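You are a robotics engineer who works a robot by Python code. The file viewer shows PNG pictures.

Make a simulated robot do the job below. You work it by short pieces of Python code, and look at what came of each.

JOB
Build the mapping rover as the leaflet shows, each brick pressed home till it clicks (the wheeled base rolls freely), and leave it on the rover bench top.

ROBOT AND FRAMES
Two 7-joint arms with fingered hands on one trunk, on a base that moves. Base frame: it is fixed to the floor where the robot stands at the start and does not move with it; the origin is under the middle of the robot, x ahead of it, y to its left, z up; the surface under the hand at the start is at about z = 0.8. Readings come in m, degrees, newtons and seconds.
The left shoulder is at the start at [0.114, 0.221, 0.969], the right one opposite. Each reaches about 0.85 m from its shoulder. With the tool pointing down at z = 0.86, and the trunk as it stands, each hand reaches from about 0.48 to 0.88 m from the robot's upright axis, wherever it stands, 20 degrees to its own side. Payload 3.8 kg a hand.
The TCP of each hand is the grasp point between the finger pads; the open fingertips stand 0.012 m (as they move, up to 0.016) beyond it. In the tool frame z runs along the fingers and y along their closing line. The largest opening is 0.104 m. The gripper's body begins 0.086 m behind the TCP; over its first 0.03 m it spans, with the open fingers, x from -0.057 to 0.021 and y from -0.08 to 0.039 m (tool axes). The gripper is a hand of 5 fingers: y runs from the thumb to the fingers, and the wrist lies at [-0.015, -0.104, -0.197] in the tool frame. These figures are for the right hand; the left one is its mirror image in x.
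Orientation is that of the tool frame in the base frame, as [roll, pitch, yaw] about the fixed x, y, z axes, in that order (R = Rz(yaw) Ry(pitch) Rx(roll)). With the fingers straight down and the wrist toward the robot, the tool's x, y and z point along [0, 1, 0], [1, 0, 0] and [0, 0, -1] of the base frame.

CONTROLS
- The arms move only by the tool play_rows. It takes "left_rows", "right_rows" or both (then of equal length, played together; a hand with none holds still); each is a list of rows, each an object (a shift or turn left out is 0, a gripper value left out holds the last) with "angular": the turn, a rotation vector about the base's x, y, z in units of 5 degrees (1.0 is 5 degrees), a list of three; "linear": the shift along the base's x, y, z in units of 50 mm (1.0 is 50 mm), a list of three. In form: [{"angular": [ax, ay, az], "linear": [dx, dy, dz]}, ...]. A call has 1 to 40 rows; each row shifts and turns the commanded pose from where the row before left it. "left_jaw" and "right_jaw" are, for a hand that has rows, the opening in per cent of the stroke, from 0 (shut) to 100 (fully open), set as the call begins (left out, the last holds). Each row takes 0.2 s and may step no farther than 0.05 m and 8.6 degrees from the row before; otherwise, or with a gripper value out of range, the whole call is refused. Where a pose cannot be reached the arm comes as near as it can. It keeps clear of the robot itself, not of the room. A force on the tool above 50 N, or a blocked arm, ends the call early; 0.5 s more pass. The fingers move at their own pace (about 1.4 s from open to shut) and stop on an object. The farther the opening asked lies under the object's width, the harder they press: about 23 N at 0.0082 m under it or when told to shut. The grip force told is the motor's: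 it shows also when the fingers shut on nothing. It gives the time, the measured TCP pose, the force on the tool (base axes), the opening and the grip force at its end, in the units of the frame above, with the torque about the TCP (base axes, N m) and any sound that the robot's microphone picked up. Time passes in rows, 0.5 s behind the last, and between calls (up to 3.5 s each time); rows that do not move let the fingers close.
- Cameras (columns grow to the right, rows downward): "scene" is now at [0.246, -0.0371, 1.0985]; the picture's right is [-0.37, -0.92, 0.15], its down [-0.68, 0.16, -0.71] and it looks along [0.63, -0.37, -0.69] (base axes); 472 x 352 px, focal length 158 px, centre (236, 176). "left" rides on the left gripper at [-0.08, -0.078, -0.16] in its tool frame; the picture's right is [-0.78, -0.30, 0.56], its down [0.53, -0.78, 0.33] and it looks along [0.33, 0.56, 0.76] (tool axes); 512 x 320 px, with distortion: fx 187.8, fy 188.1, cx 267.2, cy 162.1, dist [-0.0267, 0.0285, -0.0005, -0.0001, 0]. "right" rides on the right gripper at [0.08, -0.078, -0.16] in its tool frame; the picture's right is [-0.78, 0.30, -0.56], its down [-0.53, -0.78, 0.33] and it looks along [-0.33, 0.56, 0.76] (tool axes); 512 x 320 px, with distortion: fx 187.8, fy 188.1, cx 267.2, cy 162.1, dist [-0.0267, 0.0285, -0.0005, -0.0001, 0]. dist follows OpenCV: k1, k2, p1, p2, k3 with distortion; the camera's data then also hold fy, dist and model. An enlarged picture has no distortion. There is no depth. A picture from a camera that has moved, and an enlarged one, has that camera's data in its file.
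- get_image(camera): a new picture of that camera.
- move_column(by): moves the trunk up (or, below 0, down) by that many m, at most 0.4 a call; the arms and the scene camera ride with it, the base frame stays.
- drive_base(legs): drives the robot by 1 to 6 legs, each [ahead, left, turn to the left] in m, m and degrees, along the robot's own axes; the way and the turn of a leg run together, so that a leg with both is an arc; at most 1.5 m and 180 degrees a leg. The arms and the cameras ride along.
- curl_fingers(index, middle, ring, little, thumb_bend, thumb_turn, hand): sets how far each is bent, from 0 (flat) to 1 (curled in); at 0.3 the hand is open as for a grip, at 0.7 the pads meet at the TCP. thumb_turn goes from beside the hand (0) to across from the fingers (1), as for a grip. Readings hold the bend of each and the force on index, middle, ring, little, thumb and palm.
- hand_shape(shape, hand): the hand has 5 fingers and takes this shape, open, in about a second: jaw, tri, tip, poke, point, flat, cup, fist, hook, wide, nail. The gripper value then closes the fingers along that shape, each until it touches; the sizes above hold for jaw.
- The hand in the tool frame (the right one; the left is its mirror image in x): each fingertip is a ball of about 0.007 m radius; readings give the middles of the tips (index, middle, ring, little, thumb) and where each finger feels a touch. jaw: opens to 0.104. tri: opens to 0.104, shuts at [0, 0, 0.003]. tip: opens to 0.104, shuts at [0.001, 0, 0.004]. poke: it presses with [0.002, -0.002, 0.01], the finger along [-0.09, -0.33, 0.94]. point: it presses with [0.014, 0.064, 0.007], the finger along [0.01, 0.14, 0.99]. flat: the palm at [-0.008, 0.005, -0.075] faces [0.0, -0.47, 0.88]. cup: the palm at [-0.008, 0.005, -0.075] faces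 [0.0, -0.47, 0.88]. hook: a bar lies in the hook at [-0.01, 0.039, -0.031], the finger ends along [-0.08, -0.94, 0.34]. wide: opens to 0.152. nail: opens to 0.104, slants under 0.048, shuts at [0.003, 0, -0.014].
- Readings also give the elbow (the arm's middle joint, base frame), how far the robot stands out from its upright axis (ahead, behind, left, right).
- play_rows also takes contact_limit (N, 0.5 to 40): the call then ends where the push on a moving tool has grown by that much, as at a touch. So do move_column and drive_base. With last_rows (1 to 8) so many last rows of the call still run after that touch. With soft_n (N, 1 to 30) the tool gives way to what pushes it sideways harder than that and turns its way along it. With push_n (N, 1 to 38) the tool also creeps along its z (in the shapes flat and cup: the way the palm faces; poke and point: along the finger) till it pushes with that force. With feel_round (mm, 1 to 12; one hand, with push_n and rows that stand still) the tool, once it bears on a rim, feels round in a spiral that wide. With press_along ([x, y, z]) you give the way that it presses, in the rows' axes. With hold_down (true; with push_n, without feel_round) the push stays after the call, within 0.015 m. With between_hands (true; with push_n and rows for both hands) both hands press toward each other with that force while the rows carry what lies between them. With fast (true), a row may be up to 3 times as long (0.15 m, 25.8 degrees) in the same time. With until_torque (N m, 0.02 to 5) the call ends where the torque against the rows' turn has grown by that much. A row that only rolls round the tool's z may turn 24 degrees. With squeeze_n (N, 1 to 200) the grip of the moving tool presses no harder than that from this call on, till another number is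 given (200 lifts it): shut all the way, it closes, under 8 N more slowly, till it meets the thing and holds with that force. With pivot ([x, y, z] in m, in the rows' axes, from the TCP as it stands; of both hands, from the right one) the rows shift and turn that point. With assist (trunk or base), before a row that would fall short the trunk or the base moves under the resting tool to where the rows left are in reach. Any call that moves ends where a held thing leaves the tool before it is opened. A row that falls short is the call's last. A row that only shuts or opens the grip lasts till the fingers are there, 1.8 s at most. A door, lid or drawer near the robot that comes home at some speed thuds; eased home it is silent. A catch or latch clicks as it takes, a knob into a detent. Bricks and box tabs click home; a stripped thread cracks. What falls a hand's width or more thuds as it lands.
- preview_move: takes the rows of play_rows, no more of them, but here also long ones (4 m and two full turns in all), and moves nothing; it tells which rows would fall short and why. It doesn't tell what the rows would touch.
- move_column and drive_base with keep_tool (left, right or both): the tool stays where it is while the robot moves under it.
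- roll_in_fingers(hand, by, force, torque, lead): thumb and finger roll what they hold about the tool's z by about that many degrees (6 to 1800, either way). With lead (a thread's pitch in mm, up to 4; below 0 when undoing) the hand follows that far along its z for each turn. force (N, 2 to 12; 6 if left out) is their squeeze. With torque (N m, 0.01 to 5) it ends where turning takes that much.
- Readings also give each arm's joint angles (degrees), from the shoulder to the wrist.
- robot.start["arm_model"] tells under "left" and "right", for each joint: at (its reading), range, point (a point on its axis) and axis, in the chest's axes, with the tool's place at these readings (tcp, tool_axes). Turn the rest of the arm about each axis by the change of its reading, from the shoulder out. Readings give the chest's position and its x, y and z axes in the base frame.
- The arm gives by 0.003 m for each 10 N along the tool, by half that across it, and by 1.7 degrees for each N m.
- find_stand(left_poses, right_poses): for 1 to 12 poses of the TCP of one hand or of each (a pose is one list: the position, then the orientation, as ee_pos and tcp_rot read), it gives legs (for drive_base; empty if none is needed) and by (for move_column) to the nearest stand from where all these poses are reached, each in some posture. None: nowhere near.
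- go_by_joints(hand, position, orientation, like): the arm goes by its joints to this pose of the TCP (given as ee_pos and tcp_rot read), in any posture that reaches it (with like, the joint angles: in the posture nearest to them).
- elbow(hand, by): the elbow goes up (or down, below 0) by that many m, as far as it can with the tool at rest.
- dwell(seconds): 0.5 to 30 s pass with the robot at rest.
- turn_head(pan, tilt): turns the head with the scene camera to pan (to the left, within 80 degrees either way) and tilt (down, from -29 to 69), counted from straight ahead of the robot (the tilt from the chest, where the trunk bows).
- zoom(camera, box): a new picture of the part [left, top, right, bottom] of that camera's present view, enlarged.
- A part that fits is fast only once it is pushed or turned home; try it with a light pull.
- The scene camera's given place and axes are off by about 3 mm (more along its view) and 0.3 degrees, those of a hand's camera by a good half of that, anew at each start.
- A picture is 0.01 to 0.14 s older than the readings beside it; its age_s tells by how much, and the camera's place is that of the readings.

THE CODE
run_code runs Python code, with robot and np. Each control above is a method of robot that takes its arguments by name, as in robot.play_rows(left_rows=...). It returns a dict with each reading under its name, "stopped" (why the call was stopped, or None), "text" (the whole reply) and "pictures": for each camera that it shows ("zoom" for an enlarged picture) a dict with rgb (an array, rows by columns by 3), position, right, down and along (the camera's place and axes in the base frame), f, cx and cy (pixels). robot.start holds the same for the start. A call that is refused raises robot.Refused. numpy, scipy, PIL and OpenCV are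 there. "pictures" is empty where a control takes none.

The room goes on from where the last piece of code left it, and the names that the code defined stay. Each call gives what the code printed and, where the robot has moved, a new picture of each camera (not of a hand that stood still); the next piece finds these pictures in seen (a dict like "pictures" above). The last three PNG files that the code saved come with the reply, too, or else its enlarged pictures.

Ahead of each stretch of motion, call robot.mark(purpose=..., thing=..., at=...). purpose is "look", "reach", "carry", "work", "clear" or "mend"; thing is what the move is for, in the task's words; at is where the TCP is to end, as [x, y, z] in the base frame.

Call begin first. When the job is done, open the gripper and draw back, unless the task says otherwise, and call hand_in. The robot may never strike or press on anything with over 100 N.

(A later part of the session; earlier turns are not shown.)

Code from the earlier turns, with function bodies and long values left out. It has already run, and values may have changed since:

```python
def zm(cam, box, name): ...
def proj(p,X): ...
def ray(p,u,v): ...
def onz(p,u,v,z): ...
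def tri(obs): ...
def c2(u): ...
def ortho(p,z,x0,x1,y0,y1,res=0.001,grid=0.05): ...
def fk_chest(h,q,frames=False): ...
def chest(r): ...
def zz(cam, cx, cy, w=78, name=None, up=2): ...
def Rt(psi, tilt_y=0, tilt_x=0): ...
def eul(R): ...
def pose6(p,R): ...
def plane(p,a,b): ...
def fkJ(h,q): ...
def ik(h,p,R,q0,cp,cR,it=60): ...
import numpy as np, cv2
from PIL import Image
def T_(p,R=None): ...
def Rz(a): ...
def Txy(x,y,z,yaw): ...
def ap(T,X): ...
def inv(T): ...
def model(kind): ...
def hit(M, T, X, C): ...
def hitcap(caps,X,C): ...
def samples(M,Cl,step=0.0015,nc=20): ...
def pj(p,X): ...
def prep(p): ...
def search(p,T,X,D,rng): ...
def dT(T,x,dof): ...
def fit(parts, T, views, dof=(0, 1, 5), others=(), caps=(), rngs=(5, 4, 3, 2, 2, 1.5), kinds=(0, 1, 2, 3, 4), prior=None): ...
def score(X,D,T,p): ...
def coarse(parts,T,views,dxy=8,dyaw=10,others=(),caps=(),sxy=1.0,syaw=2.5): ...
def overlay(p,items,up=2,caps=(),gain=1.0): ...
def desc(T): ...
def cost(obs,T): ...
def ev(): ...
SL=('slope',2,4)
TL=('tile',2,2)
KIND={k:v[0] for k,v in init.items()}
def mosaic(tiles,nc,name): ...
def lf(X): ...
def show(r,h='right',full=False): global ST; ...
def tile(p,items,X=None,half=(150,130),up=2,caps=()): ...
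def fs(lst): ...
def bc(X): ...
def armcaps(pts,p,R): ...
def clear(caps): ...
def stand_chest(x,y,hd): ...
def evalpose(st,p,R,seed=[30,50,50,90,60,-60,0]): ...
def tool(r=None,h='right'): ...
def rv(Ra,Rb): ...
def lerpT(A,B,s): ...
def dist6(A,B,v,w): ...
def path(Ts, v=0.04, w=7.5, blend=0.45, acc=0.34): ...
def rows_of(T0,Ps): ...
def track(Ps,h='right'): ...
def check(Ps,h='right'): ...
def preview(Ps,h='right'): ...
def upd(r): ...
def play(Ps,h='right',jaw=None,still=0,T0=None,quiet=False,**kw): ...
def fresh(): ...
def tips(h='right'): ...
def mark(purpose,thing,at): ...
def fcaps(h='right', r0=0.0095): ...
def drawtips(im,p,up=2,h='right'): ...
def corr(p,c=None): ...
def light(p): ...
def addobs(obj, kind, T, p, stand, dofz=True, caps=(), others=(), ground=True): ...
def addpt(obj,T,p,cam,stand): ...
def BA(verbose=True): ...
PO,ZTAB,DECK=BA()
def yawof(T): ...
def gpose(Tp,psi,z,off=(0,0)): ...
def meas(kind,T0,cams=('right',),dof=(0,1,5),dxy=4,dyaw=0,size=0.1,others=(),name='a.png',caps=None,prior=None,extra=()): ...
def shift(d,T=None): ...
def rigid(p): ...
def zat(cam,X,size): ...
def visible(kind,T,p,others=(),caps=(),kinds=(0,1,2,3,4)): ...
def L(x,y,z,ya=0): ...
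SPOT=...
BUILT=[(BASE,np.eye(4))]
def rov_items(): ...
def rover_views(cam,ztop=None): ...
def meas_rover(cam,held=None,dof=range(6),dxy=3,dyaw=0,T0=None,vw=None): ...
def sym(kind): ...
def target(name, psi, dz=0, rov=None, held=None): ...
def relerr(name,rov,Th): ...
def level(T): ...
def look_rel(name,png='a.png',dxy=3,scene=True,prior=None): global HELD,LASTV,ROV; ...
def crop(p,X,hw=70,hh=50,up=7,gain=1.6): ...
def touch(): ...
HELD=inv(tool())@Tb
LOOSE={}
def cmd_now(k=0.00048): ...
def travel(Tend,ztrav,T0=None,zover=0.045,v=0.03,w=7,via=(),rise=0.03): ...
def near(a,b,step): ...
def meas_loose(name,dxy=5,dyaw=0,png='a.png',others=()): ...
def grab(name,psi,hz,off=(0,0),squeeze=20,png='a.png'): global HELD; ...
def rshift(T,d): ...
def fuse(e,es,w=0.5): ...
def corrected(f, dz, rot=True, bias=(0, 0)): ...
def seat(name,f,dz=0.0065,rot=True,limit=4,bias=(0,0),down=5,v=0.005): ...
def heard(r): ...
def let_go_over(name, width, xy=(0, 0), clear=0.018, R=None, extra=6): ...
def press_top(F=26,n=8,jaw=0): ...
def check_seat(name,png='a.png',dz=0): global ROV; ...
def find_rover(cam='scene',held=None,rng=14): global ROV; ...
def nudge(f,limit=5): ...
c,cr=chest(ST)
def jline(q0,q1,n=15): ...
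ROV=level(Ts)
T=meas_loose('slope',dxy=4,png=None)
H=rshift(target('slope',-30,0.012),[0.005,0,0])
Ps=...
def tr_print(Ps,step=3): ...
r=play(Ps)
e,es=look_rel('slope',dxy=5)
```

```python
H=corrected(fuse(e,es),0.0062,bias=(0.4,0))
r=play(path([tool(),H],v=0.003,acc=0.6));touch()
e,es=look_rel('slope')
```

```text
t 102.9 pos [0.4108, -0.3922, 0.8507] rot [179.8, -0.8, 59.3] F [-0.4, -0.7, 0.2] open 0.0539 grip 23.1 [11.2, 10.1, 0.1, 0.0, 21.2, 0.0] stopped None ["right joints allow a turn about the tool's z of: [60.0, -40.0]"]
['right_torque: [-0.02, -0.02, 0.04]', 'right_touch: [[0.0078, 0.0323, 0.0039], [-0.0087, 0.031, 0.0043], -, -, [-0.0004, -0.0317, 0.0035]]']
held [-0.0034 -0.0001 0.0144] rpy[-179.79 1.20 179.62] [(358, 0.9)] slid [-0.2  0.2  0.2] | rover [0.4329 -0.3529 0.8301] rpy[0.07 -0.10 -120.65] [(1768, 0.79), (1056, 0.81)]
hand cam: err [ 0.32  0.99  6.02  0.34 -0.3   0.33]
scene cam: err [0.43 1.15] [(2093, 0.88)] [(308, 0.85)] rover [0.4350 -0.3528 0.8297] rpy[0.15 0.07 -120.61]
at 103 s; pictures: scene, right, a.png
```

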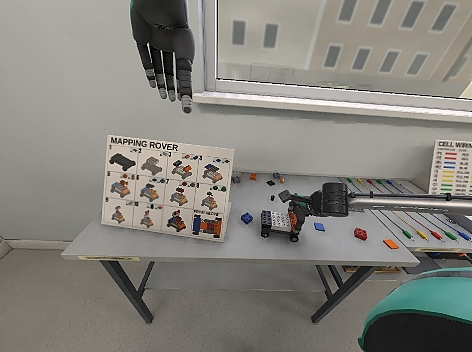

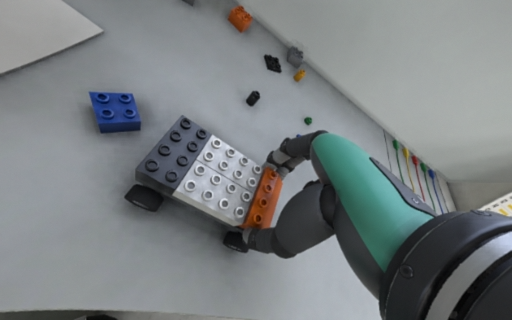

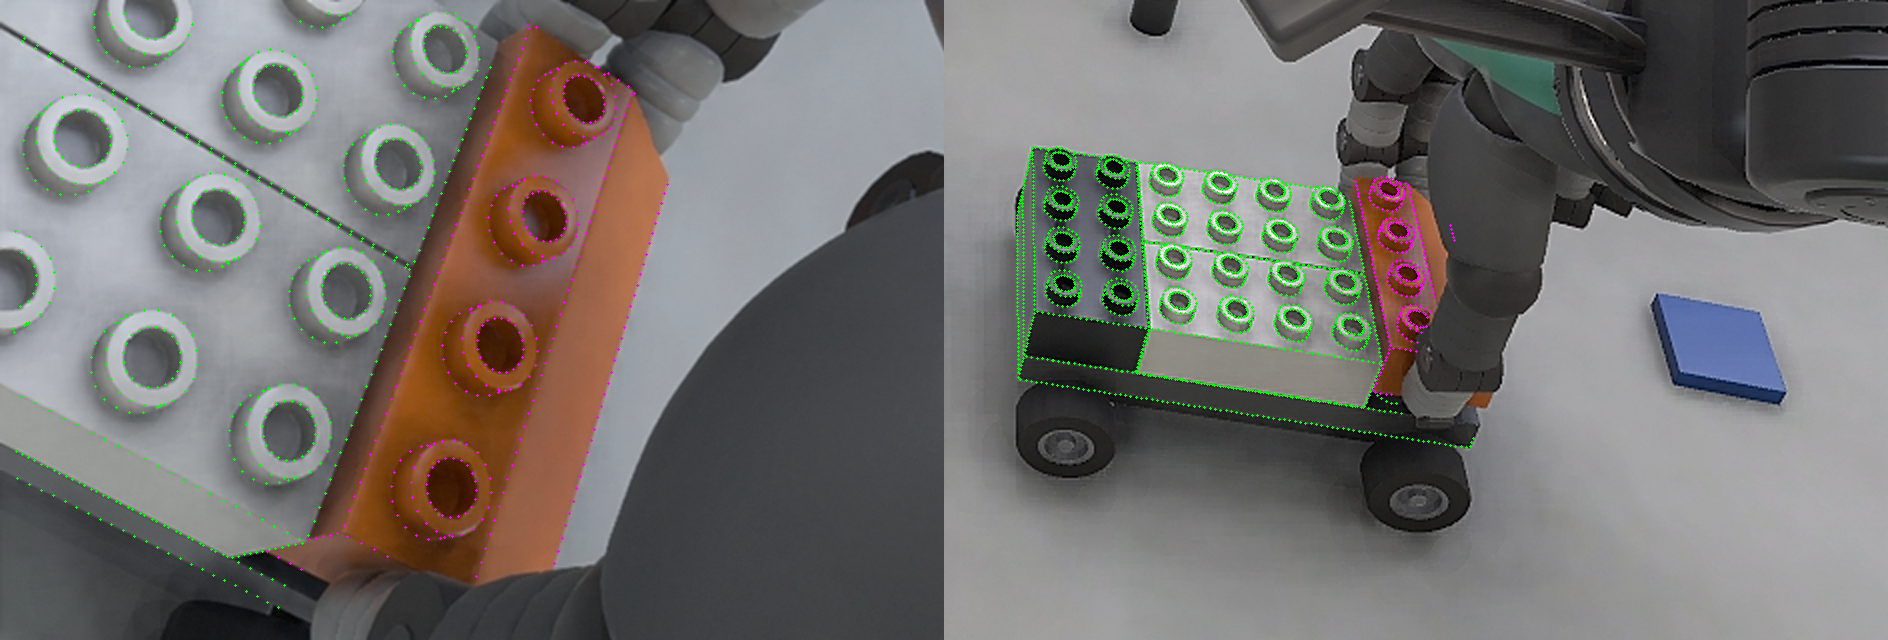

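```python
def aligned(f,tol=0.7): return np.abs(f[:2]).max()<tol and f[2]<3.6
r=seat('slope',fuse(e,es),dz=0.0055,bias=(0.2,0),down=4)
e,es=look_rel('slope');f=fuse(e,es)
if aligned(f):
    mark('work','orange slope brick',tool()[:3,3]-[0,0,0.003])
    r=play([],still=6,jaw=0,squeeze_n=26,push_n=24);touch()
    e,es=look_rel('slope')
```

```text
t 104.8 pos [0.4094, -0.3915, 0.8462] rot [179.9, -1.3, 58.7] F [0.3, -0.1, 1.1] open 0.0539 grip 22.8 [11.2, 10.7, 0.0, 0.0, 22.4, 0.0] stopped stopped in row 6 (right hand): the force on the tool changed by as much as was asked; the commanded pose now lies on the row's line, as far along as the tool got ["right joints allow a turn about the tool's z of: [60.0, -40.0]", "stopped in row 6 (right hand): the force on the tool changed by as much as was asked; the commanded pose now lies on the row's line, as far along as the tool got"]
['right_torque: [-0.01, -0.01, -0.03]', 'right_touch: [[0.008, 0.0309, 0.004], [-0.009, 0.0306, 0.0025], -, -, [0.0005, -0.0322, 0.0031]]']
held [-0.0036 -0.0002 0.0143] rpy[-179.74 2.03 179.50] [(366, 0.88)] slid [-0.2 -0.1 -0.1] | rover [0.4323 -0.3526 0.8288] rpy[0.07 -0.04 -120.96] [(1793, 0.82), (1083, 0.85)]
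hand cam: err [ 0.42  0.2   3.03  0.3  -0.69  0.17]
scene cam: err [0.48 0.44] [(2072, 0.88)] [(314, 0.87)] rover [0.4350 -0.3527 0.8296] rpy[0.14 0.09 -120.82]
t 106.2 pos [0.4117, -0.39, 0.8421] rot [179.5, -1.4, 58.9] F [-1.7, 1.1, 22.7] open 0.0528 grip 23.0 [11.0, 11.3, 0.0, 0.0, 24.3, 0.1] stopped None ["right joints allow a turn about the tool's z of: [100.0, -360.0]", 'heard: click']
['right_mean force: [-1.77, 0.92, 15.54]', 'right_torque: [0.06, 0.09, -0.01]', 'right_touch: [[0.0081, 0.0314, 0.0042], [-0.0092, 0.0306, 0.0029], -, -, [0.0009, -0.033, 0.0033]]']
held [-0.0039 -0.0004 0.0131] rpy[179.76 1.99 179.37] [(347, 0.87)] slid [-0.3 -0.1 -1.2] | rover [0.4341 -0.3509 0.8297] rpy[-0.05 -0.05 -120.86] [(1832, 0.83), (1015, 0.83)]
hand cam: err [ 0.68  0.58 -0.8   0.33 -0.55  0.37]
scene cam: err [0.61 1.02] [(2068, 0.88)] [(297, 0.79)] rover [0.4359 -0.3512 0.8296] rpy[0.14 0.14 -120.78]
at 106 s; pictures: scene, right, a.png
```

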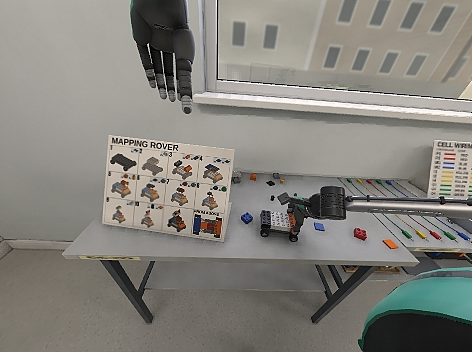

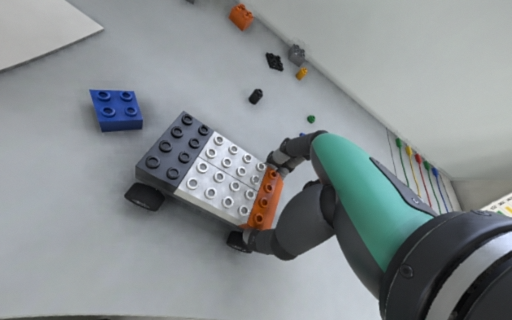

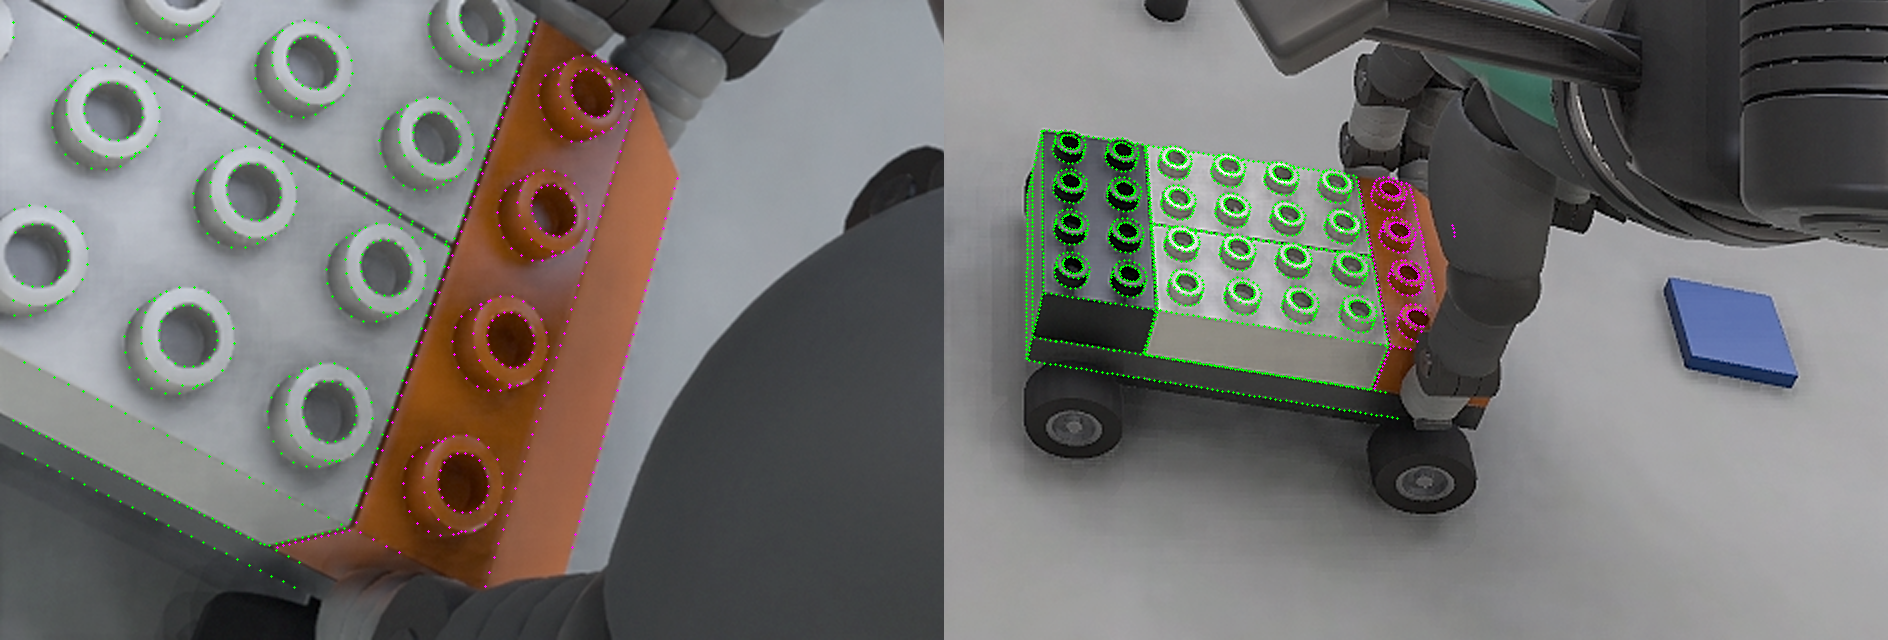

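```python
BUILT.append((SL,SPOT['slope']))
def unload():
    Tc=cmd_now();A=shift([0,0,0.0003]);return play(path([Tc,A],v=0.006,acc=0.7),T0=Tc)
mark('clear','orange slope brick',tool()[:3,3]+[0,0,0.05])
r=unload()
T=LOOSE['tile2'];psi=near(yawof(T),60,90);print(psi)
T0=tool();B=gpose(T,psi,0.875)
Ps=[T0,T0]+path([T0,shift([0,0,0.06]),B],v=0.025,blend=0.42,acc=0.25);check(Ps);tr_print(Ps,4)
```

```text
t 107.3 pos [0.4112, -0.3922, 0.843] rot [179.9, -1.3, 59.0] F [1.1, -1.1, 2.6] open 0.0523 grip 22.8 [11.6, 11.3, 0.0, 0.0, 21.6, 0.1] stopped None ["right joints allow a turn about the tool's z of: [60.0, -40.0]"]
56.05866890022687
rows 19 leaflet 0.148 wall 0.308 elbow z>=1.15 joint margin 8 ik err 0.0000 end q [ 65. 104. -69.  92. 135. -65. -80.]
   [ 0.4112 -0.3922  0.8489] [ 37. 106. -46. 135.  46. -57.  88.] [ 0.0513 -0.5074  1.1779] 0.15
   [ 0.4074 -0.4094  0.8947] [ 41. 118. -47. 134.  63. -41.  66.] [ 0.0168 -0.4882  1.2274] 0.197
   [ 0.3993 -0.4466  0.8897] [ 46. 120. -57. 122. 110. -27.  -9.] [-0.0002 -0.4862  1.2244] 0.257
   [ 0.3911 -0.4839  0.8807] [ 63. 110. -69. 104. 132. -50. -60.] [ 0.0071 -0.5049  1.1673] 0.29
   [ 0.386  -0.5072  0.875 ] [ 65. 104. -69.  92. 135. -65. -80.] [ 0.0324 -0.5116  1.1459] 0.309
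at 107 s; pictures: scene
```

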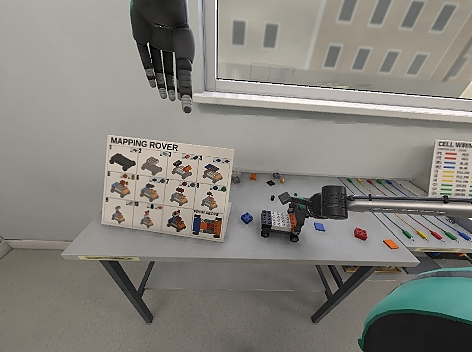

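```python
r=play([T0,T0]+path([T0,shift([0,0,0.065])],v=0.025,acc=0.35),jaw=73)
def jplan(Tend,seeds,verbose=True):
    global c,cr
    c,cr=chest(ST);q0=np.array(ST['right_joint angles']);out=[]
    for seed in seeds:
        q1,err,mg,pts=ik('right',Tend[:3,3],Tend[:3,:3],seed,c,cr,it=11);L_=jline(q0,q1)
        dev=max(np.linalg.norm(np.cross(a[0]-L_[0][0],L_[-1][0]-L_[0][0]))/np.linalg.norm(L_[-1][0]-L_[0][0]) for a in L_)
        if verbose: print(np.round(q1),'err %.4f mg %.0f'%(err,mg),'elbow',pts[3],'min z %.3f leaflet %.3f dev %.3f'%(min(a[0][2] for a in L_),min(a[3] for a in L_),dev),np.round([a[0] for a in L_[3:-1:4]],2).tolist())
        out.append(q1)
    return out
def goj(Tend,q):
    r=robot.go_by_joints(hand='right',position=[float(x) for x in Tend[:3,3]],orientation=[float(x) for x in eul(Tend[:3,:3])],like=[float(x) for x in q]);show(r);print(r['right_joint angles'],r['right_elbow']);return r
B=gpose(T,psi,0.875)
qs=jplan(B,[[5,65,15,95,105,-80,-50],[25,70,-15,95,105,-80,-50],[-10,60,25,95,95,-85,-50]])
```

```text
t 110.0 pos [0.4101, -0.3902, 0.9063] rot [180.0, -1.3, 59.0] F [-0.5, 0.0, -0.4] open 0.0753 grip 0.0 [0.0, 0.0, 0.1, 0.0, 0.1, 0.0] stopped None ["right joints allow a turn about the tool's z of: [50.0, -30.0]"]
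[-12.  64.  40.  92. 100. -91. -66.] err 0.0000 mg 24 elbow [ 0.0383 -0.4918  1.0013] min z 0.875 leaflet 0.151 dev 0.042 [[0.44, -0.39, 0.91], [0.45, -0.4, 0.91], [0.43, -0.45, 0.9]]
[-14.  65.  41.  92. 101. -90. -67.] err 0.0000 mg 25 elbow [ 0.0366 -0.4935  1.006 ] min z 0.875 leaflet 0.151 dev 0.040 [[0.43, -0.39, 0.91], [0.45, -0.4, 0.91], [0.43, -0.45, 0.9]]
[-12.  64.  40.  92. 100. -91. -66.] err 0.0000 mg 24 elbow [ 0.0383 -0.4918  1.0013] min z 0.875 leaflet 0.151 dev 0.042 [[0.44, -0.39, 0.91], [0.45, -0.4, 0.91], [0.43, -0.45, 0.9]]
at 110 s; pictures: scene, right
```

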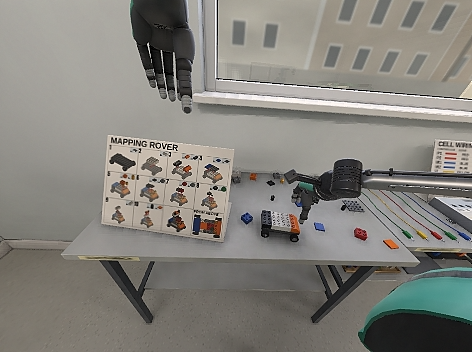

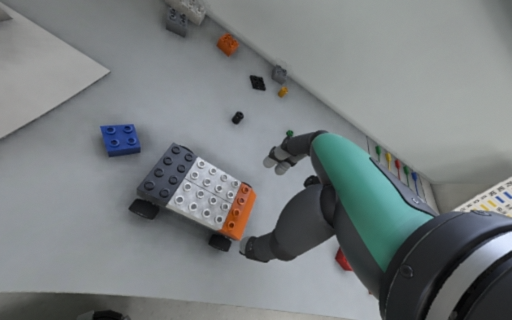

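```python
LOOSE['tile1'],LOOSE['tile2']=LOOSE['tile2'],LOOSE['tile1']
mark('reach','blue tile',gpose(T,psi,0.803)[:3,3])
r=goj(B,qs[0])
r=robot.hand_shape(shape='nail',hand='right');show(r);print(tips())
r=play(path([tool(),gpose(T,psi,0.826)],v=0.012,acc=0.34),jaw=41);print(tips(),r['right_bend'])
T=meas_loose('tile1',dxy=7)
ps=zat('scene',tool()[:3,3],0.08);Image.fromarray(drawtips(overlay(ps,[],2,(),1.4),ps)).save('b.png')
```

```text
t 113.3 pos [0.3866, -0.508, 0.8737] rot [179.7, 0.1, 146.1] F [0.4, 0.6, -0.1] open 0.0753 grip 0.1 [0.0, 0.0, 0.0, 0.0, 0.0, 0.0] stopped None []
[-9.2, 61.3, 39.6, 91.6, 97.8, -93.2, -66.7] [0.0435, -0.4863, 0.9867]
t 114.2 pos [0.3867, -0.508, 0.8738] rot [179.8, 0.0, 146.1] F [-0.5, 0.0, -0.1] open 0.1016 grip 0.1 [0.0, 0.0, 0.0, 0.0, 0.1, 0.0] stopped None []
[[ 0.0012  0.056   0.0029]
 [-0.0088 -0.003  -0.0467]
 [-0.0245 -0.0076 -0.0564]
 [-0.0362 -0.0086 -0.0624]
 [ 0.0008 -0.0593  0.0017]]
t 115.9 pos [0.3854, -0.5057, 0.8269] rot [-179.7, 0.0, 146.2] F [0.3, -0.4, 0.6] open 0.0419 grip 0.0 [0.0, 0.1, 0.0, 0.1, 0.0, 0.1] stopped None ["right joints allow a turn about the tool's z of: [150.0, -120.0]"]
[[ 0.0013  0.0284 -0.0133]
 [-0.0091 -0.0033 -0.0469]
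 [-0.0245 -0.007  -0.0548]
 [-0.0364 -0.0082 -0.0622]
 [ 0.0009 -0.0286 -0.0148]] [0.62, 0.93, 0.95, 0.96, 0.41, 1.0]
fit [0.3845 -0.5065 0.7962] rpy[0.00 0.00 -33.57] [(115, 0.91)] moved [-1.6  0.7  0. ] in tool [0.0003 -0.0010 0.0307] rpy[-179.70 0.00 179.77]
at 116 s; pictures: scene, right, a.png, b.png
```

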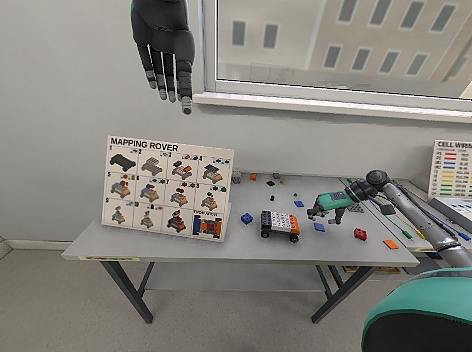

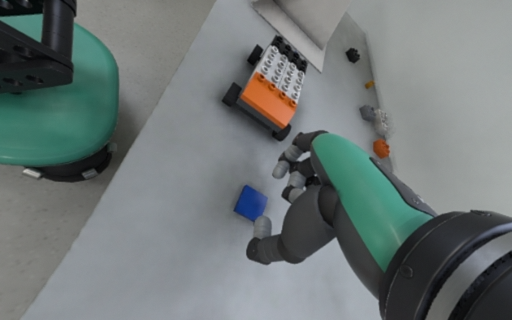

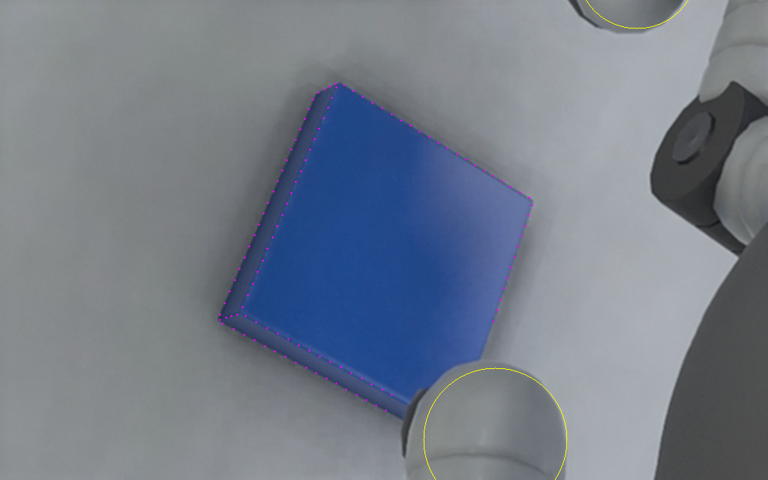

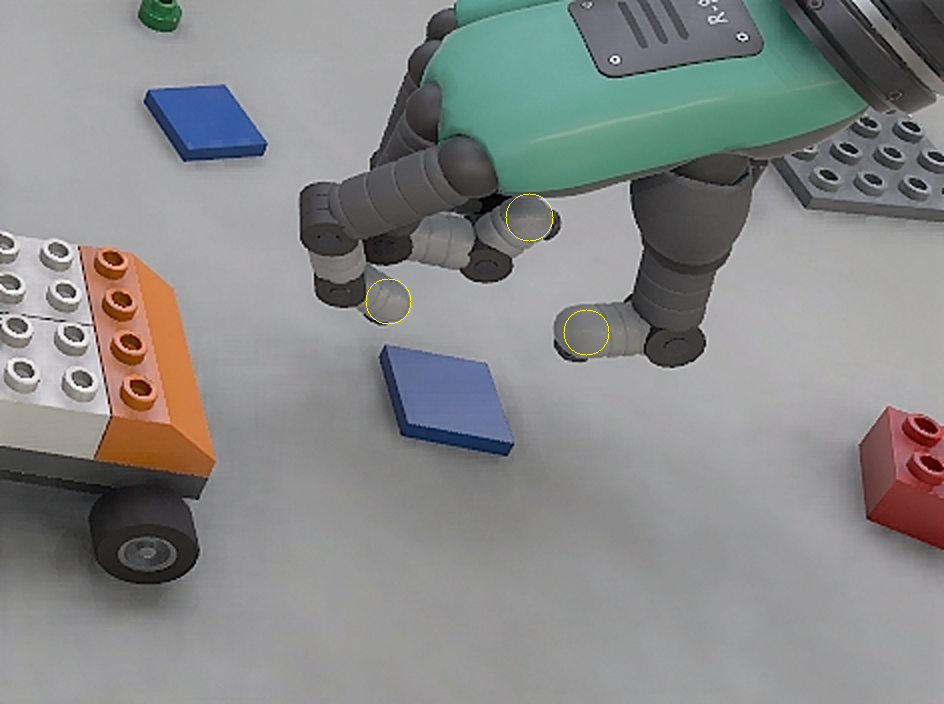

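```python
def grab_flat(name,psi,squeeze=5,ztouch=-0.005,png='a.png',push=3):
    global HELD
    T=LOOSE[name];tp=tips();mid=(tp[0]+tp[4])/2
    G1=gpose(T,psi,ZTAB+ztouch+0.005,(-0.001,0))
    Ps=path([tool(),shift([0,0,0.012],G1),G1],v=0.007,acc=0.5)+[shift([0,0,-0.0015*i],G1) for i in range(1,8)]
    r=play(Ps,contact_limit=2.5);touch();print('touch z rel table',tool()[2,3]-ZTAB)
    r=play([],still=4,jaw=0,squeeze_n=squeeze,push_n=push);touch();print(tips()[[0,4]])
    fresh();k=KIND[name]
    Th,vw=meas(k,T,dof=range(5) if k[1]==1 else range(6),dxy=3,size=0.1 if max(k[1:])>2 else 0.06,name=png,prior=np.array([0,0,.1,.05,.05,0]),caps=ncaps());HELD=inv(tool())@Th;print('in tool',desc(HELD))
_fc=fcaps
def ncaps():
    T=tool();tp=tips();a=tp[0];b=tp[4];out=[]
    for A,B_,r_ in [(a,a+[0,0.018,-0.008],0.0095),(a+[0,0.018,-0.008],a+[0.003,0.026,-0.033],0.0105),(a+[0.003,0.026,-0.033],[0.008,0.025,-0.08],0.012),
                    (b,b+[0,-0.026,-0.006],0.0105),(b+[0,-0.026,-0.006],[0,-0.045,-0.05],0.0125),([0,-0.045,-0.05],[0,-0.04,-0.09],0.017),
                    (tp[1],[-0.009,0.012,-0.035],0.0105),([-0.009,0.012,-0.035],[-0.009,0.038,-0.045],0.0105)]:
        out.append((ap(T,A),ap(T,B_),r_))
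    return out
def fcaps(h='right',r0=0.0095): return ncaps() if ST['right_shape']=='nail' else _fc(h,r0)
grab_flat('tile1',near(yawof(T),60,90))
ps=zat('scene',tool()[:3,3],0.08);Image.fromarray(crop(ps,tool()[:3,3]+[0,0,0.01],110,70,5)).save('b.png')
```

```text
t 118.7 pos [0.3868, -0.5081, 0.7925] rot [179.7, -0.1, 146.1] F [0.3, -0.4, 0.5] open 0.0427 grip 0.1 [1.4, 0.1, 0.0, 0.0, 0.1, 0.0] stopped stopped in row 11 (right hand): the force on the tool changed by as much as was asked; the commanded pose now lies on the row's line, as far along as the tool got ["right joints allow a turn about the tool's z of: [300.0, -120.0]", "stopped in row 11 (right hand): the force on the tool changed by as much as was asked; the commanded pose now lies on the row's line, as far along as the tool got"]
['right_torque: [0.03, 0.0, 0.02]', 'right_touch: [[0.0048, 0.0251, -0.0055], -, -, -, -]']
touch z rel table -0.0036843927668157583
t 120.8 pos [0.3869, -0.5084, 0.7923] rot [179.8, -0.1, 146.1] F [-1.7, -0.7, 2.3] open 0.0266 grip 5.1 [5.9, 0.0, 0.0, 0.0, 6.5, 0.1] stopped None ["right joints allow a turn about the tool's z of: [300.0, -120.0]"]
['right_mean force: [-0.24, -0.99, 2.69]', 'right_torque: [0.02, -0.01, -0.01]', 'right_touch: [[0.0017, 0.0147, -0.0116], -, -, -, [-0.0002, -0.0169, -0.0096]]']
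[[ 0.0032  0.0202 -0.0144]
 [ 0.002  -0.0219 -0.0147]]
fit [0.3853 -0.5076 0.7952] rpy[-0.08 -0.00 -33.18] [(85, 0.89)]
in tool [0.0018 -0.0002 -0.0029] rpy[179.72 0.10 179.28]
at 121 s; pictures: scene, right, a.png, b.png
```

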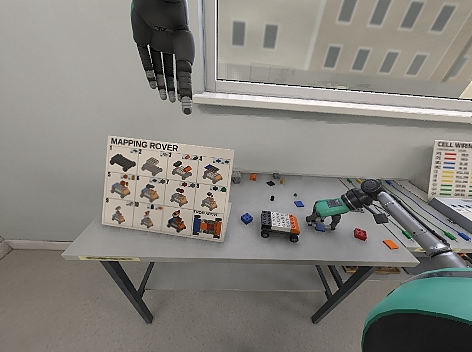

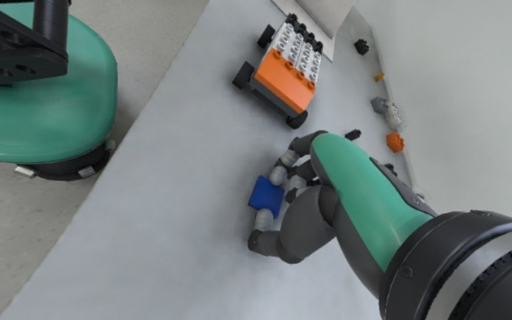

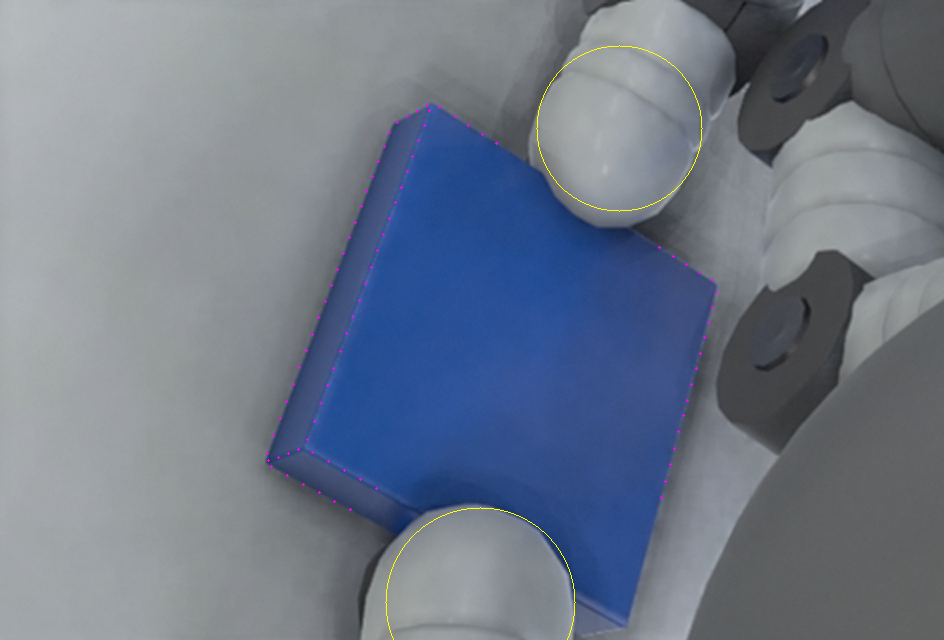

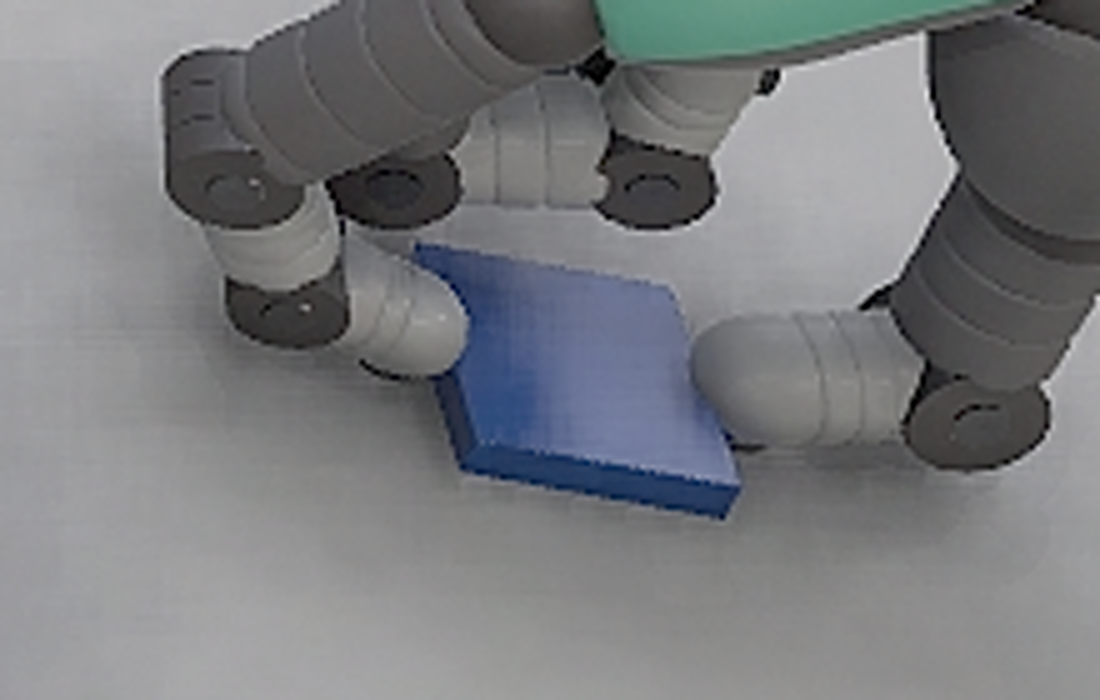

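```python
H=rshift(target('tile1',60,0.011),[0,0,0])
mark('carry','blue tile',target('tile1',60)[:3,3])
T0=tool();r=play([shift([0,0,z]) for z in(0.003,0.009,0.017,0.025,0.031)]);touch();print(tips()[[0,4]])
fresh();Th,vw=meas(TL,tool()@HELD,dof=range(6),dxy=2,size=0.06,prior=np.array([0,0,.05,.02,.02,0]));print('in tool',desc(inv(tool())@Th))
ps=zat('scene',tool()[:3,3],0.08);Image.fromarray(crop(ps,tool()[:3,3]+[0,0,0.01],110,70,5)).save('b.png')
```

```text
t 122.2 pos [0.3862, -0.5078, 0.8235] rot [179.8, -0.1, 146.1] F [-0.2, 0.1, -0.3] open 0.0258 grip 4.2 [4.7, 0.0, 0.0, 0.0, 4.5, 0.0] stopped None ["right joints allow a turn about the tool's z of: [150.0, -120.0]"]
['right_torque: [0.01, 0.01, -0.04]', 'right_touch: [[0.0015, 0.0152, -0.0103], -, -, -, [0.0, -0.0155, -0.0087]]']
[[ 0.0032  0.02   -0.0132]
 [ 0.002  -0.0219 -0.0147]]
fit [0.3847 -0.5070 0.8254] rpy[-0.08 -2.70 -32.74] [(87, 0.89)]
in tool [0.0016 -0.0002 -0.0019] rpy[179.72 2.80 178.83]
at 122 s; pictures: scene, right, a.png, b.png
```

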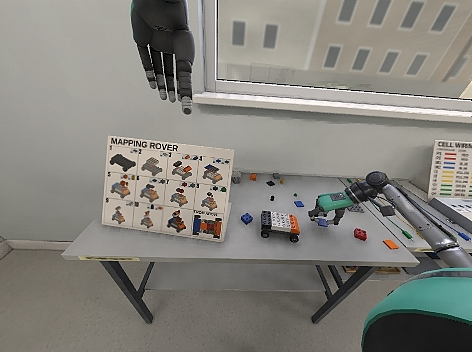

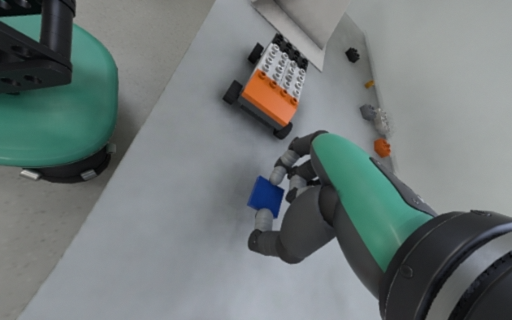

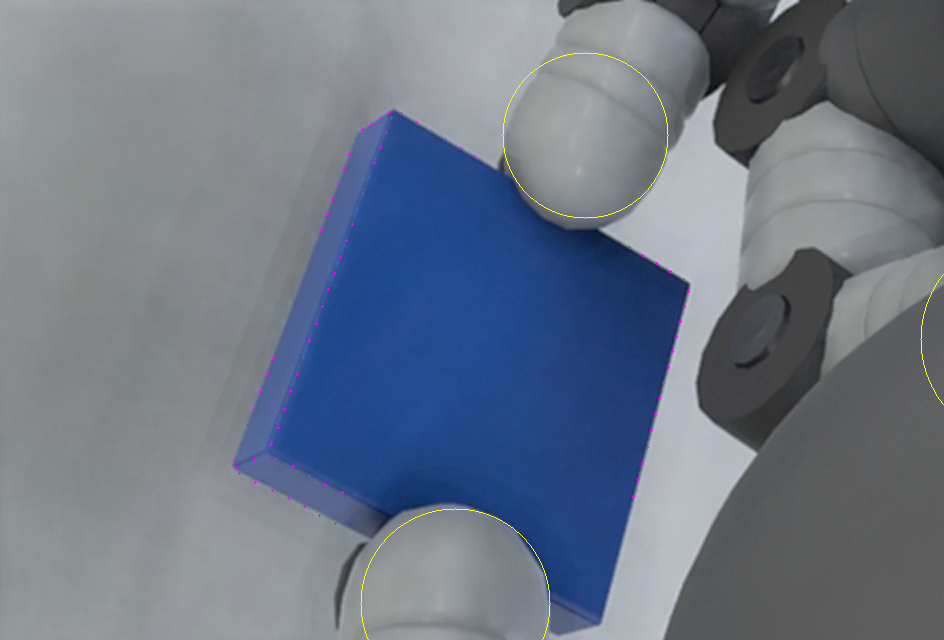

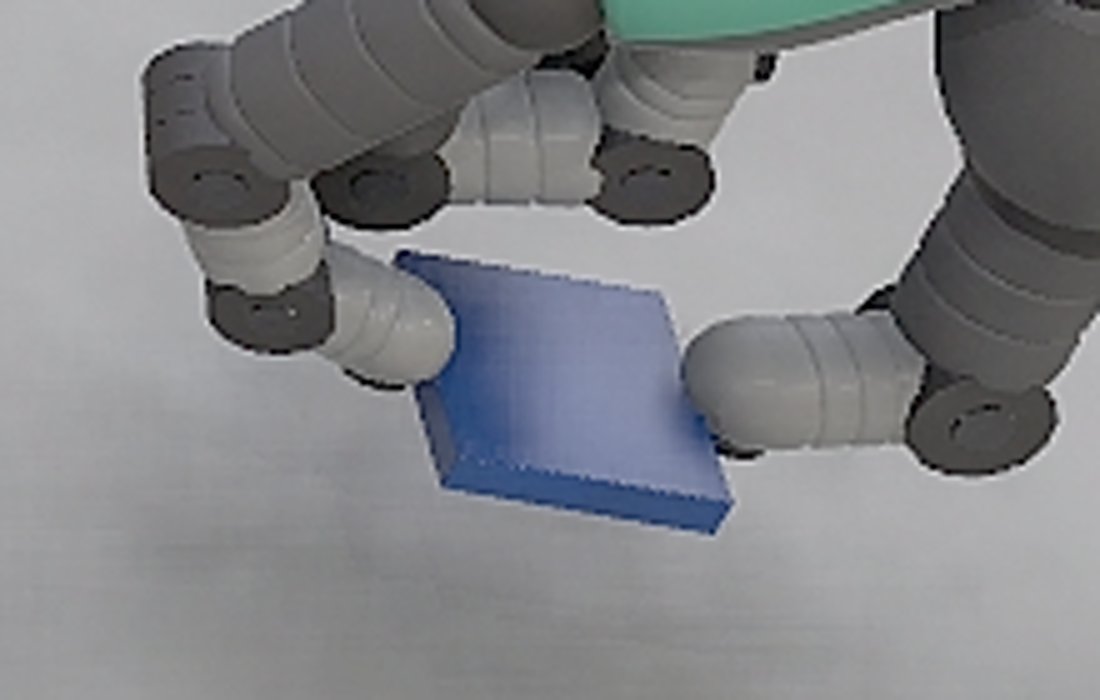

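```python
lib11=r'''
def handcaps():
    T=tool();return [(ap(T,[-0.017,0,-0.095]),ap(T,[-0.015,-0.104,-0.197]),0.04),(ap(T,[-0.03,0.01,-0.05]),ap(T,[-0.03,-0.01,-0.07]),0.022),(ap(T,[0.085,-0.085,-0.17]),ap(T,[0.03,-0.08,-0.17]),0.028)]
def movecam(p,M):
    q=dict(p);q['position']=ap(M,p['position'])
    for k in('right','down','along'): q[k]=M[:3,:3]@p[k]
    return q
def look2(name,png='a.png',dxy=3,free=False,Th=None,pr=None):
    # held (or just released) part against the rover, from the hand and head cameras together
    global HELD,ROV
    fresh();k=KIND[name];caps=fcaps();Th=tool()@HELD if Th is None else Th
    Ts,is_,vs_,cs=meas_rover('scene',(k,Th),dxy=dxy+1,T0=level(ROV))
    Tr,ir,vw,_=meas_rover('right',(k,Th),dxy=dxy+1,T0=Ts)
    if free: Th=Tr@inv(level(ROV))@Th
    oth=[(a,Tr@b) for a,b in BUILT];sz=0.1 if max(k[1:])>2 else 0.06
    ph=zat('right',Th[:3,3]+[0,0,model(k)['h']*0.6],sz);ps=movecam(zat('scene',Th[:3,3],0.08),Tr@inv(Ts))
    dof=range(5) if k[1]==1 else range(6);pr=np.array([0,0,.03,.015,.015,0]) if pr is None else pr
    T1=coarse(k,Th,[ph],2,0 if k[1]==1 else 2,oth,caps,sxy=0.5,syaw=1)[0]
    T1,i1,_=fit(k,T1,[ph],dof=dof,caps=caps,others=oth,prior=pr)
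    T2,i2,_=fit(k,T1,[ph,ps],dof=dof,caps=caps,others=oth,prior=pr,rngs=(3,2,2,1.5))
    e1=relerr(name,Tr,T1);e=relerr(name,Tr,T2)
    if k[1]==1: e[5]=e1[5]=0
    H2=inv(tool())@T2
    print('held',desc(H2),'slid',np.round((H2[:3,3]-HELD[:3,3])*1e3,1),'| rover',desc(Tr),ir,is_,'scene-hand',np.round((Ts[:3,3]-Tr[:3,3])*1e3,1))
    print('err hand',np.round(e1,2),i1,'\nerr both',np.round(e,2),i2)
    HELD=H2;ROV=Tr
    if png:
        u,v=(pj(ps,T2[:3,3])*3).astype(int);im=np.pad(overlay(ps,[(k,T2)]+oth,3,caps+handcaps(),1.4),((500,500),(500,500),(0,0)))[v+500-300:v+500+300,u+500-400:u+500+400]
        mosaic([overlay(ph,[(k,T2)]+oth,2,caps,1.3)[20:620,112:912],im],2,png)
    return e
'''
open('bl11.py','w').write(lib11);exec(lib11)
HELD=inv(tool())@Th
Ts,vw,caps=find_rover(rng=4);ROV=level(Ts)
H=target('tile1',60,0.012);H=T_(H[:3,3],Rt(yawof(H)-90))
Ps=travel(H,0.895,zover=0.03,v=0.025);check(Ps)
r=play(Ps);touch()
e=look2('tile1')
```

```text
rover scene [0.4347 -0.3529 0.8298] rpy[0.12 -0.04 -120.85] [(2541, 0.88)] moved [1.4 1.6 0.1]
rows 16 leaflet 0.099 wall 0.295 elbow z>=0.98 joint margin 22 ik err 0.0000 end q [ 23.  70. -11. 105.  96. -69. -42.]
t 125.8 pos [0.4732, -0.3198, 0.8591] rot [-179.8, 0.1, 148.3] F [-0.6, 0.2, 0.4] open 0.0261 grip 5.0 [4.8, 0.1, 0.0, 0.1, 4.7, 0.1] stopped None ["right joints allow a turn about the tool's z of: [120.0, -150.0]"]
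['right_torque: [-0.01, -0.02, 0.02]', 'right_touch: [[0.0, 0.0149, -0.0093], -, -, -, [0.0, -0.0159, -0.0086]]']
held [0.0017 -0.0007 -0.0025] rpy[179.06 7.07 179.94] slid [ 0.1 -0.5 -0.5] | rover [0.4332 -0.3532 0.8302] rpy[0.25 -0.16 -120.61] [(1013, 0.81), (1261, 0.86)] [(2202, 0.82)] scene-hand [ 1.5  0.2 -0.4]
err hand [-0.73  0.22 11.58  7.18 -0.6  -1.09] [(88, 0.93)] 
err both [-0.35 -0.13 12.24  6.91 -1.04 -1.08] [(87, 0.85), (93, 1.0)]
at 126 s; pictures: scene, right, a.png
```

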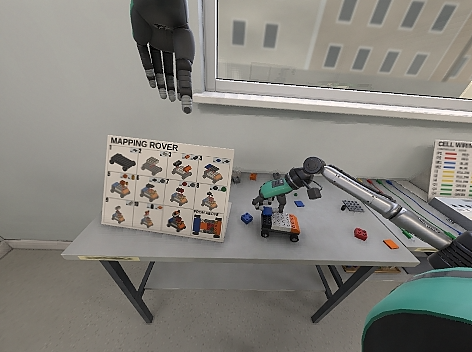

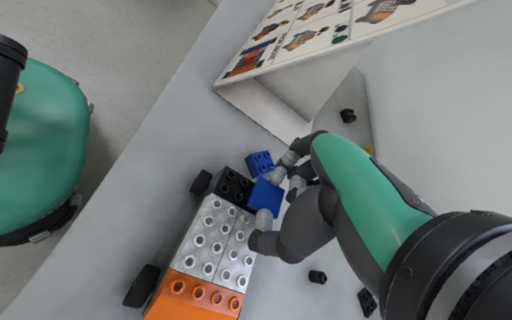

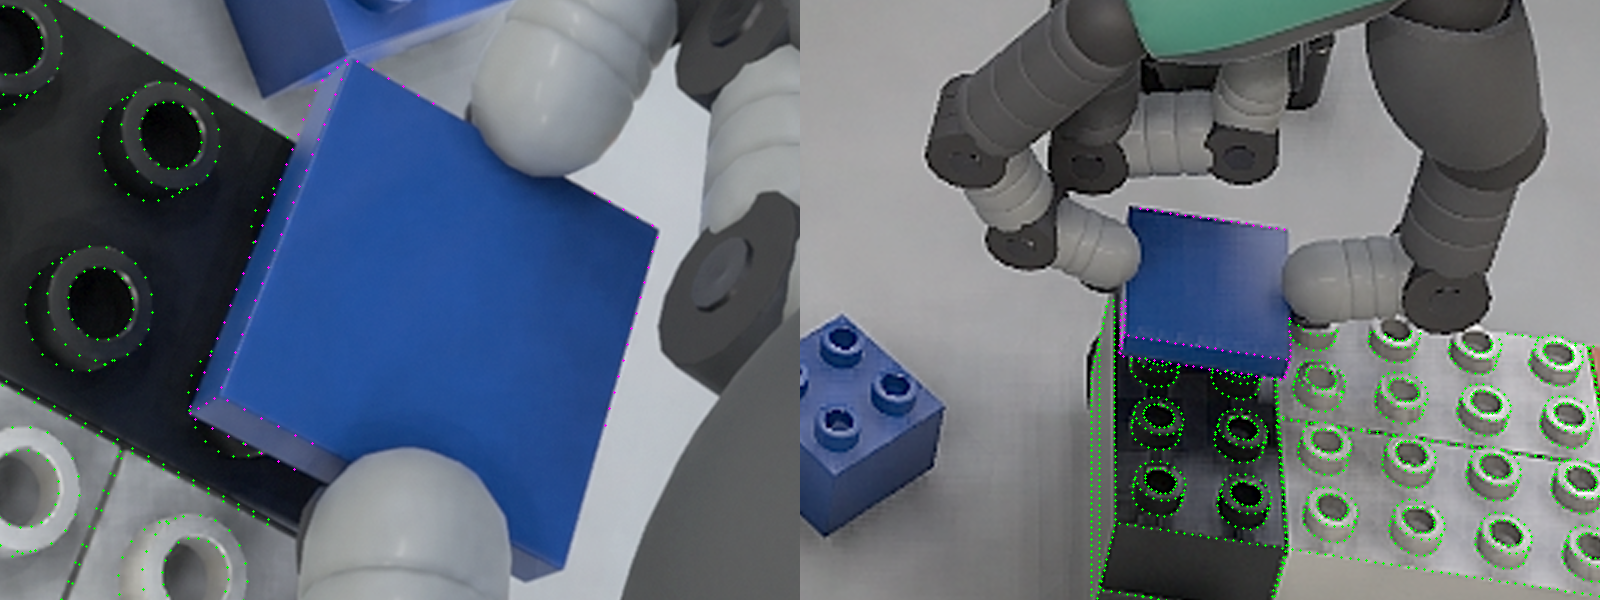

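```python
r=seat('tile1',e,dz=0.0065,rot=[0.9,0.5,1],limit=2,v=0.004)
e=look2('tile1')
```

```text
t 127.8 pos [0.4739, -0.3205, 0.8498] rot [179.6, -6.1, 149.3] F [0.2, -0.6, 0.9] open 0.0264 grip 4.4 [6.4, 0.0, 0.0, 0.1, 6.6, 0.0] stopped stopped in row 8 (right hand): the force on the tool changed by as much as was asked; the commanded pose now lies on the row's line, as far along as the tool got ["right joints allow a turn about the tool's z of: [210.0, -140.0]", "stopped in row 8 (right hand): the force on the tool changed by as much as was asked; the commanded pose now lies on the row's line, as far along as the tool got"]
['right_torque: [-0.01, -0.02, 0.05]', 'right_touch: [[-0.0015, 0.0152, -0.0091], -, -, -, [0.0002, -0.0178, -0.0096]]']
held [0.0016 -0.0011 -0.0028] rpy[-178.79 5.01 179.38] slid [-0.1 -0.3 -0.3] | rover [0.4335 -0.3527 0.8295] rpy[0.08 -0.13 -120.77] [(995, 0.8), (1316, 0.85)] [(2071, 0.83)] scene-hand [ 1.6 -0.4 -0.2]
err hand [ 0.36  1.22  3.38 -0.87  2.3   0.67] [(86, 0.95)] 
err both [ 0.76  0.94  4.11 -1.18  1.8   0.64] [(85, 0.87), (90, 0.99)]
at 128 s; pictures: scene, right, a.png
```

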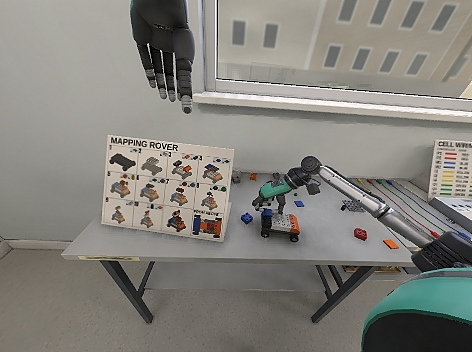

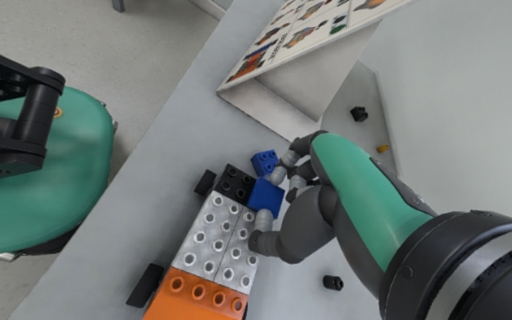

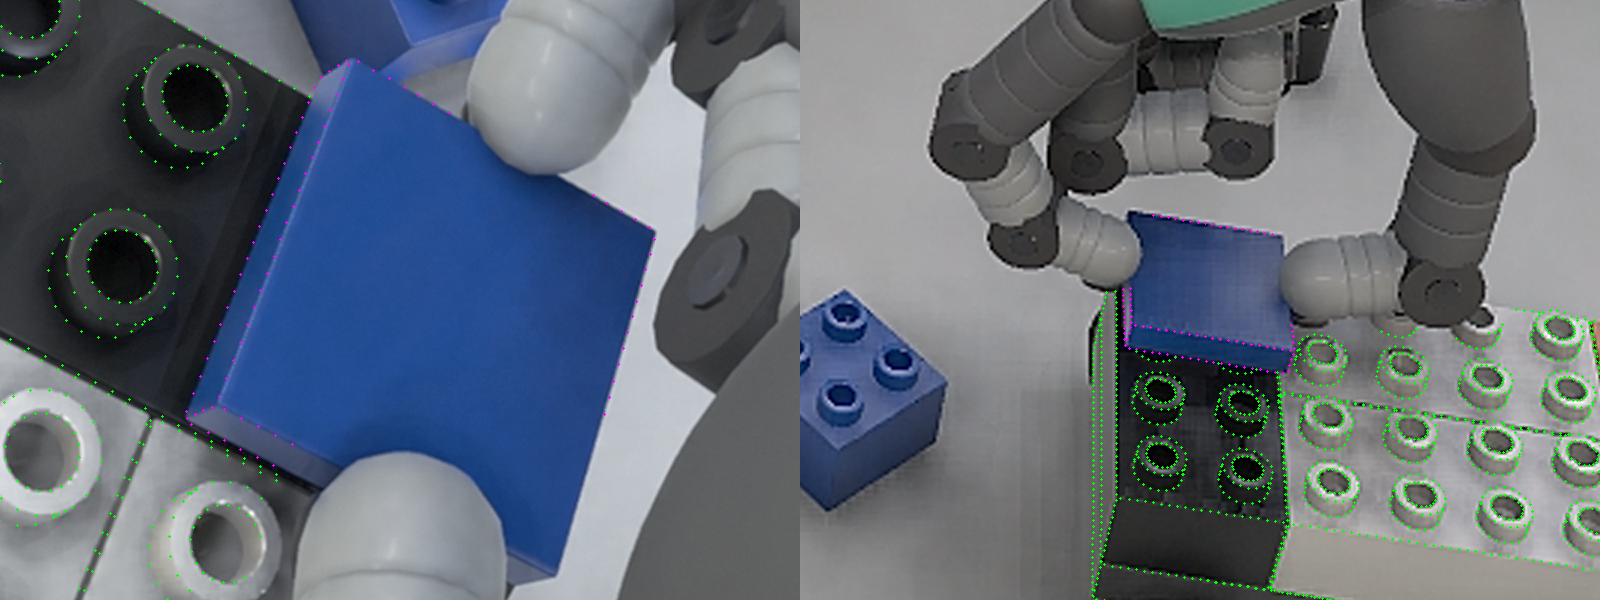

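```python
f=e.copy();f[3:]=0
r=nudge(f,limit=3);touch()
e=look2('tile1')
```

```text
t 129.5 pos [0.4737, -0.3192, 0.8492] rot [179.6, -6.1, 149.3] F [-1.1, 0.0, 2.7] open 0.0265 grip 4.6 [6.6, 0.1, 0.1, 0.0, 7.3, 0.1] stopped stopped in row 5 (right hand): the force on the tool changed by as much as was asked; the commanded pose now lies on the row's line, as far along as the tool got ["right joints allow a turn about the tool's z of: [190.0, -140.0]", "stopped in row 5 (right hand): the force on the tool changed by as much as was asked; the commanded pose now lies on the row's line, as far along as the tool got"]
['right_torque: [-0.03, 0.02, -0.02]', 'right_touch: [[-0.0009, 0.0157, -0.0083], -, -, -, [-0.0004, -0.0167, -0.0073]]']
held [0.0018 -0.0010 -0.0024] rpy[-177.94 4.17 179.82] slid [0.2 0.  0.4] | rover [0.4336 -0.3525 0.8296] rpy[0.08 -0.10 -120.64] [(975, 0.79), (1297, 0.88)] [(2059, 0.84)] scene-hand [ 1.4 -0.5  0. ]
err hand [-0.43  0.36  2.27 -1.64  3.1   0.1 ] [(87, 0.95)] 
err both [-0.01  0.06  3.02 -2.01  2.58  0.05] [(87, 0.93), (91, 0.98)]
at 130 s; pictures: scene, a.png
```

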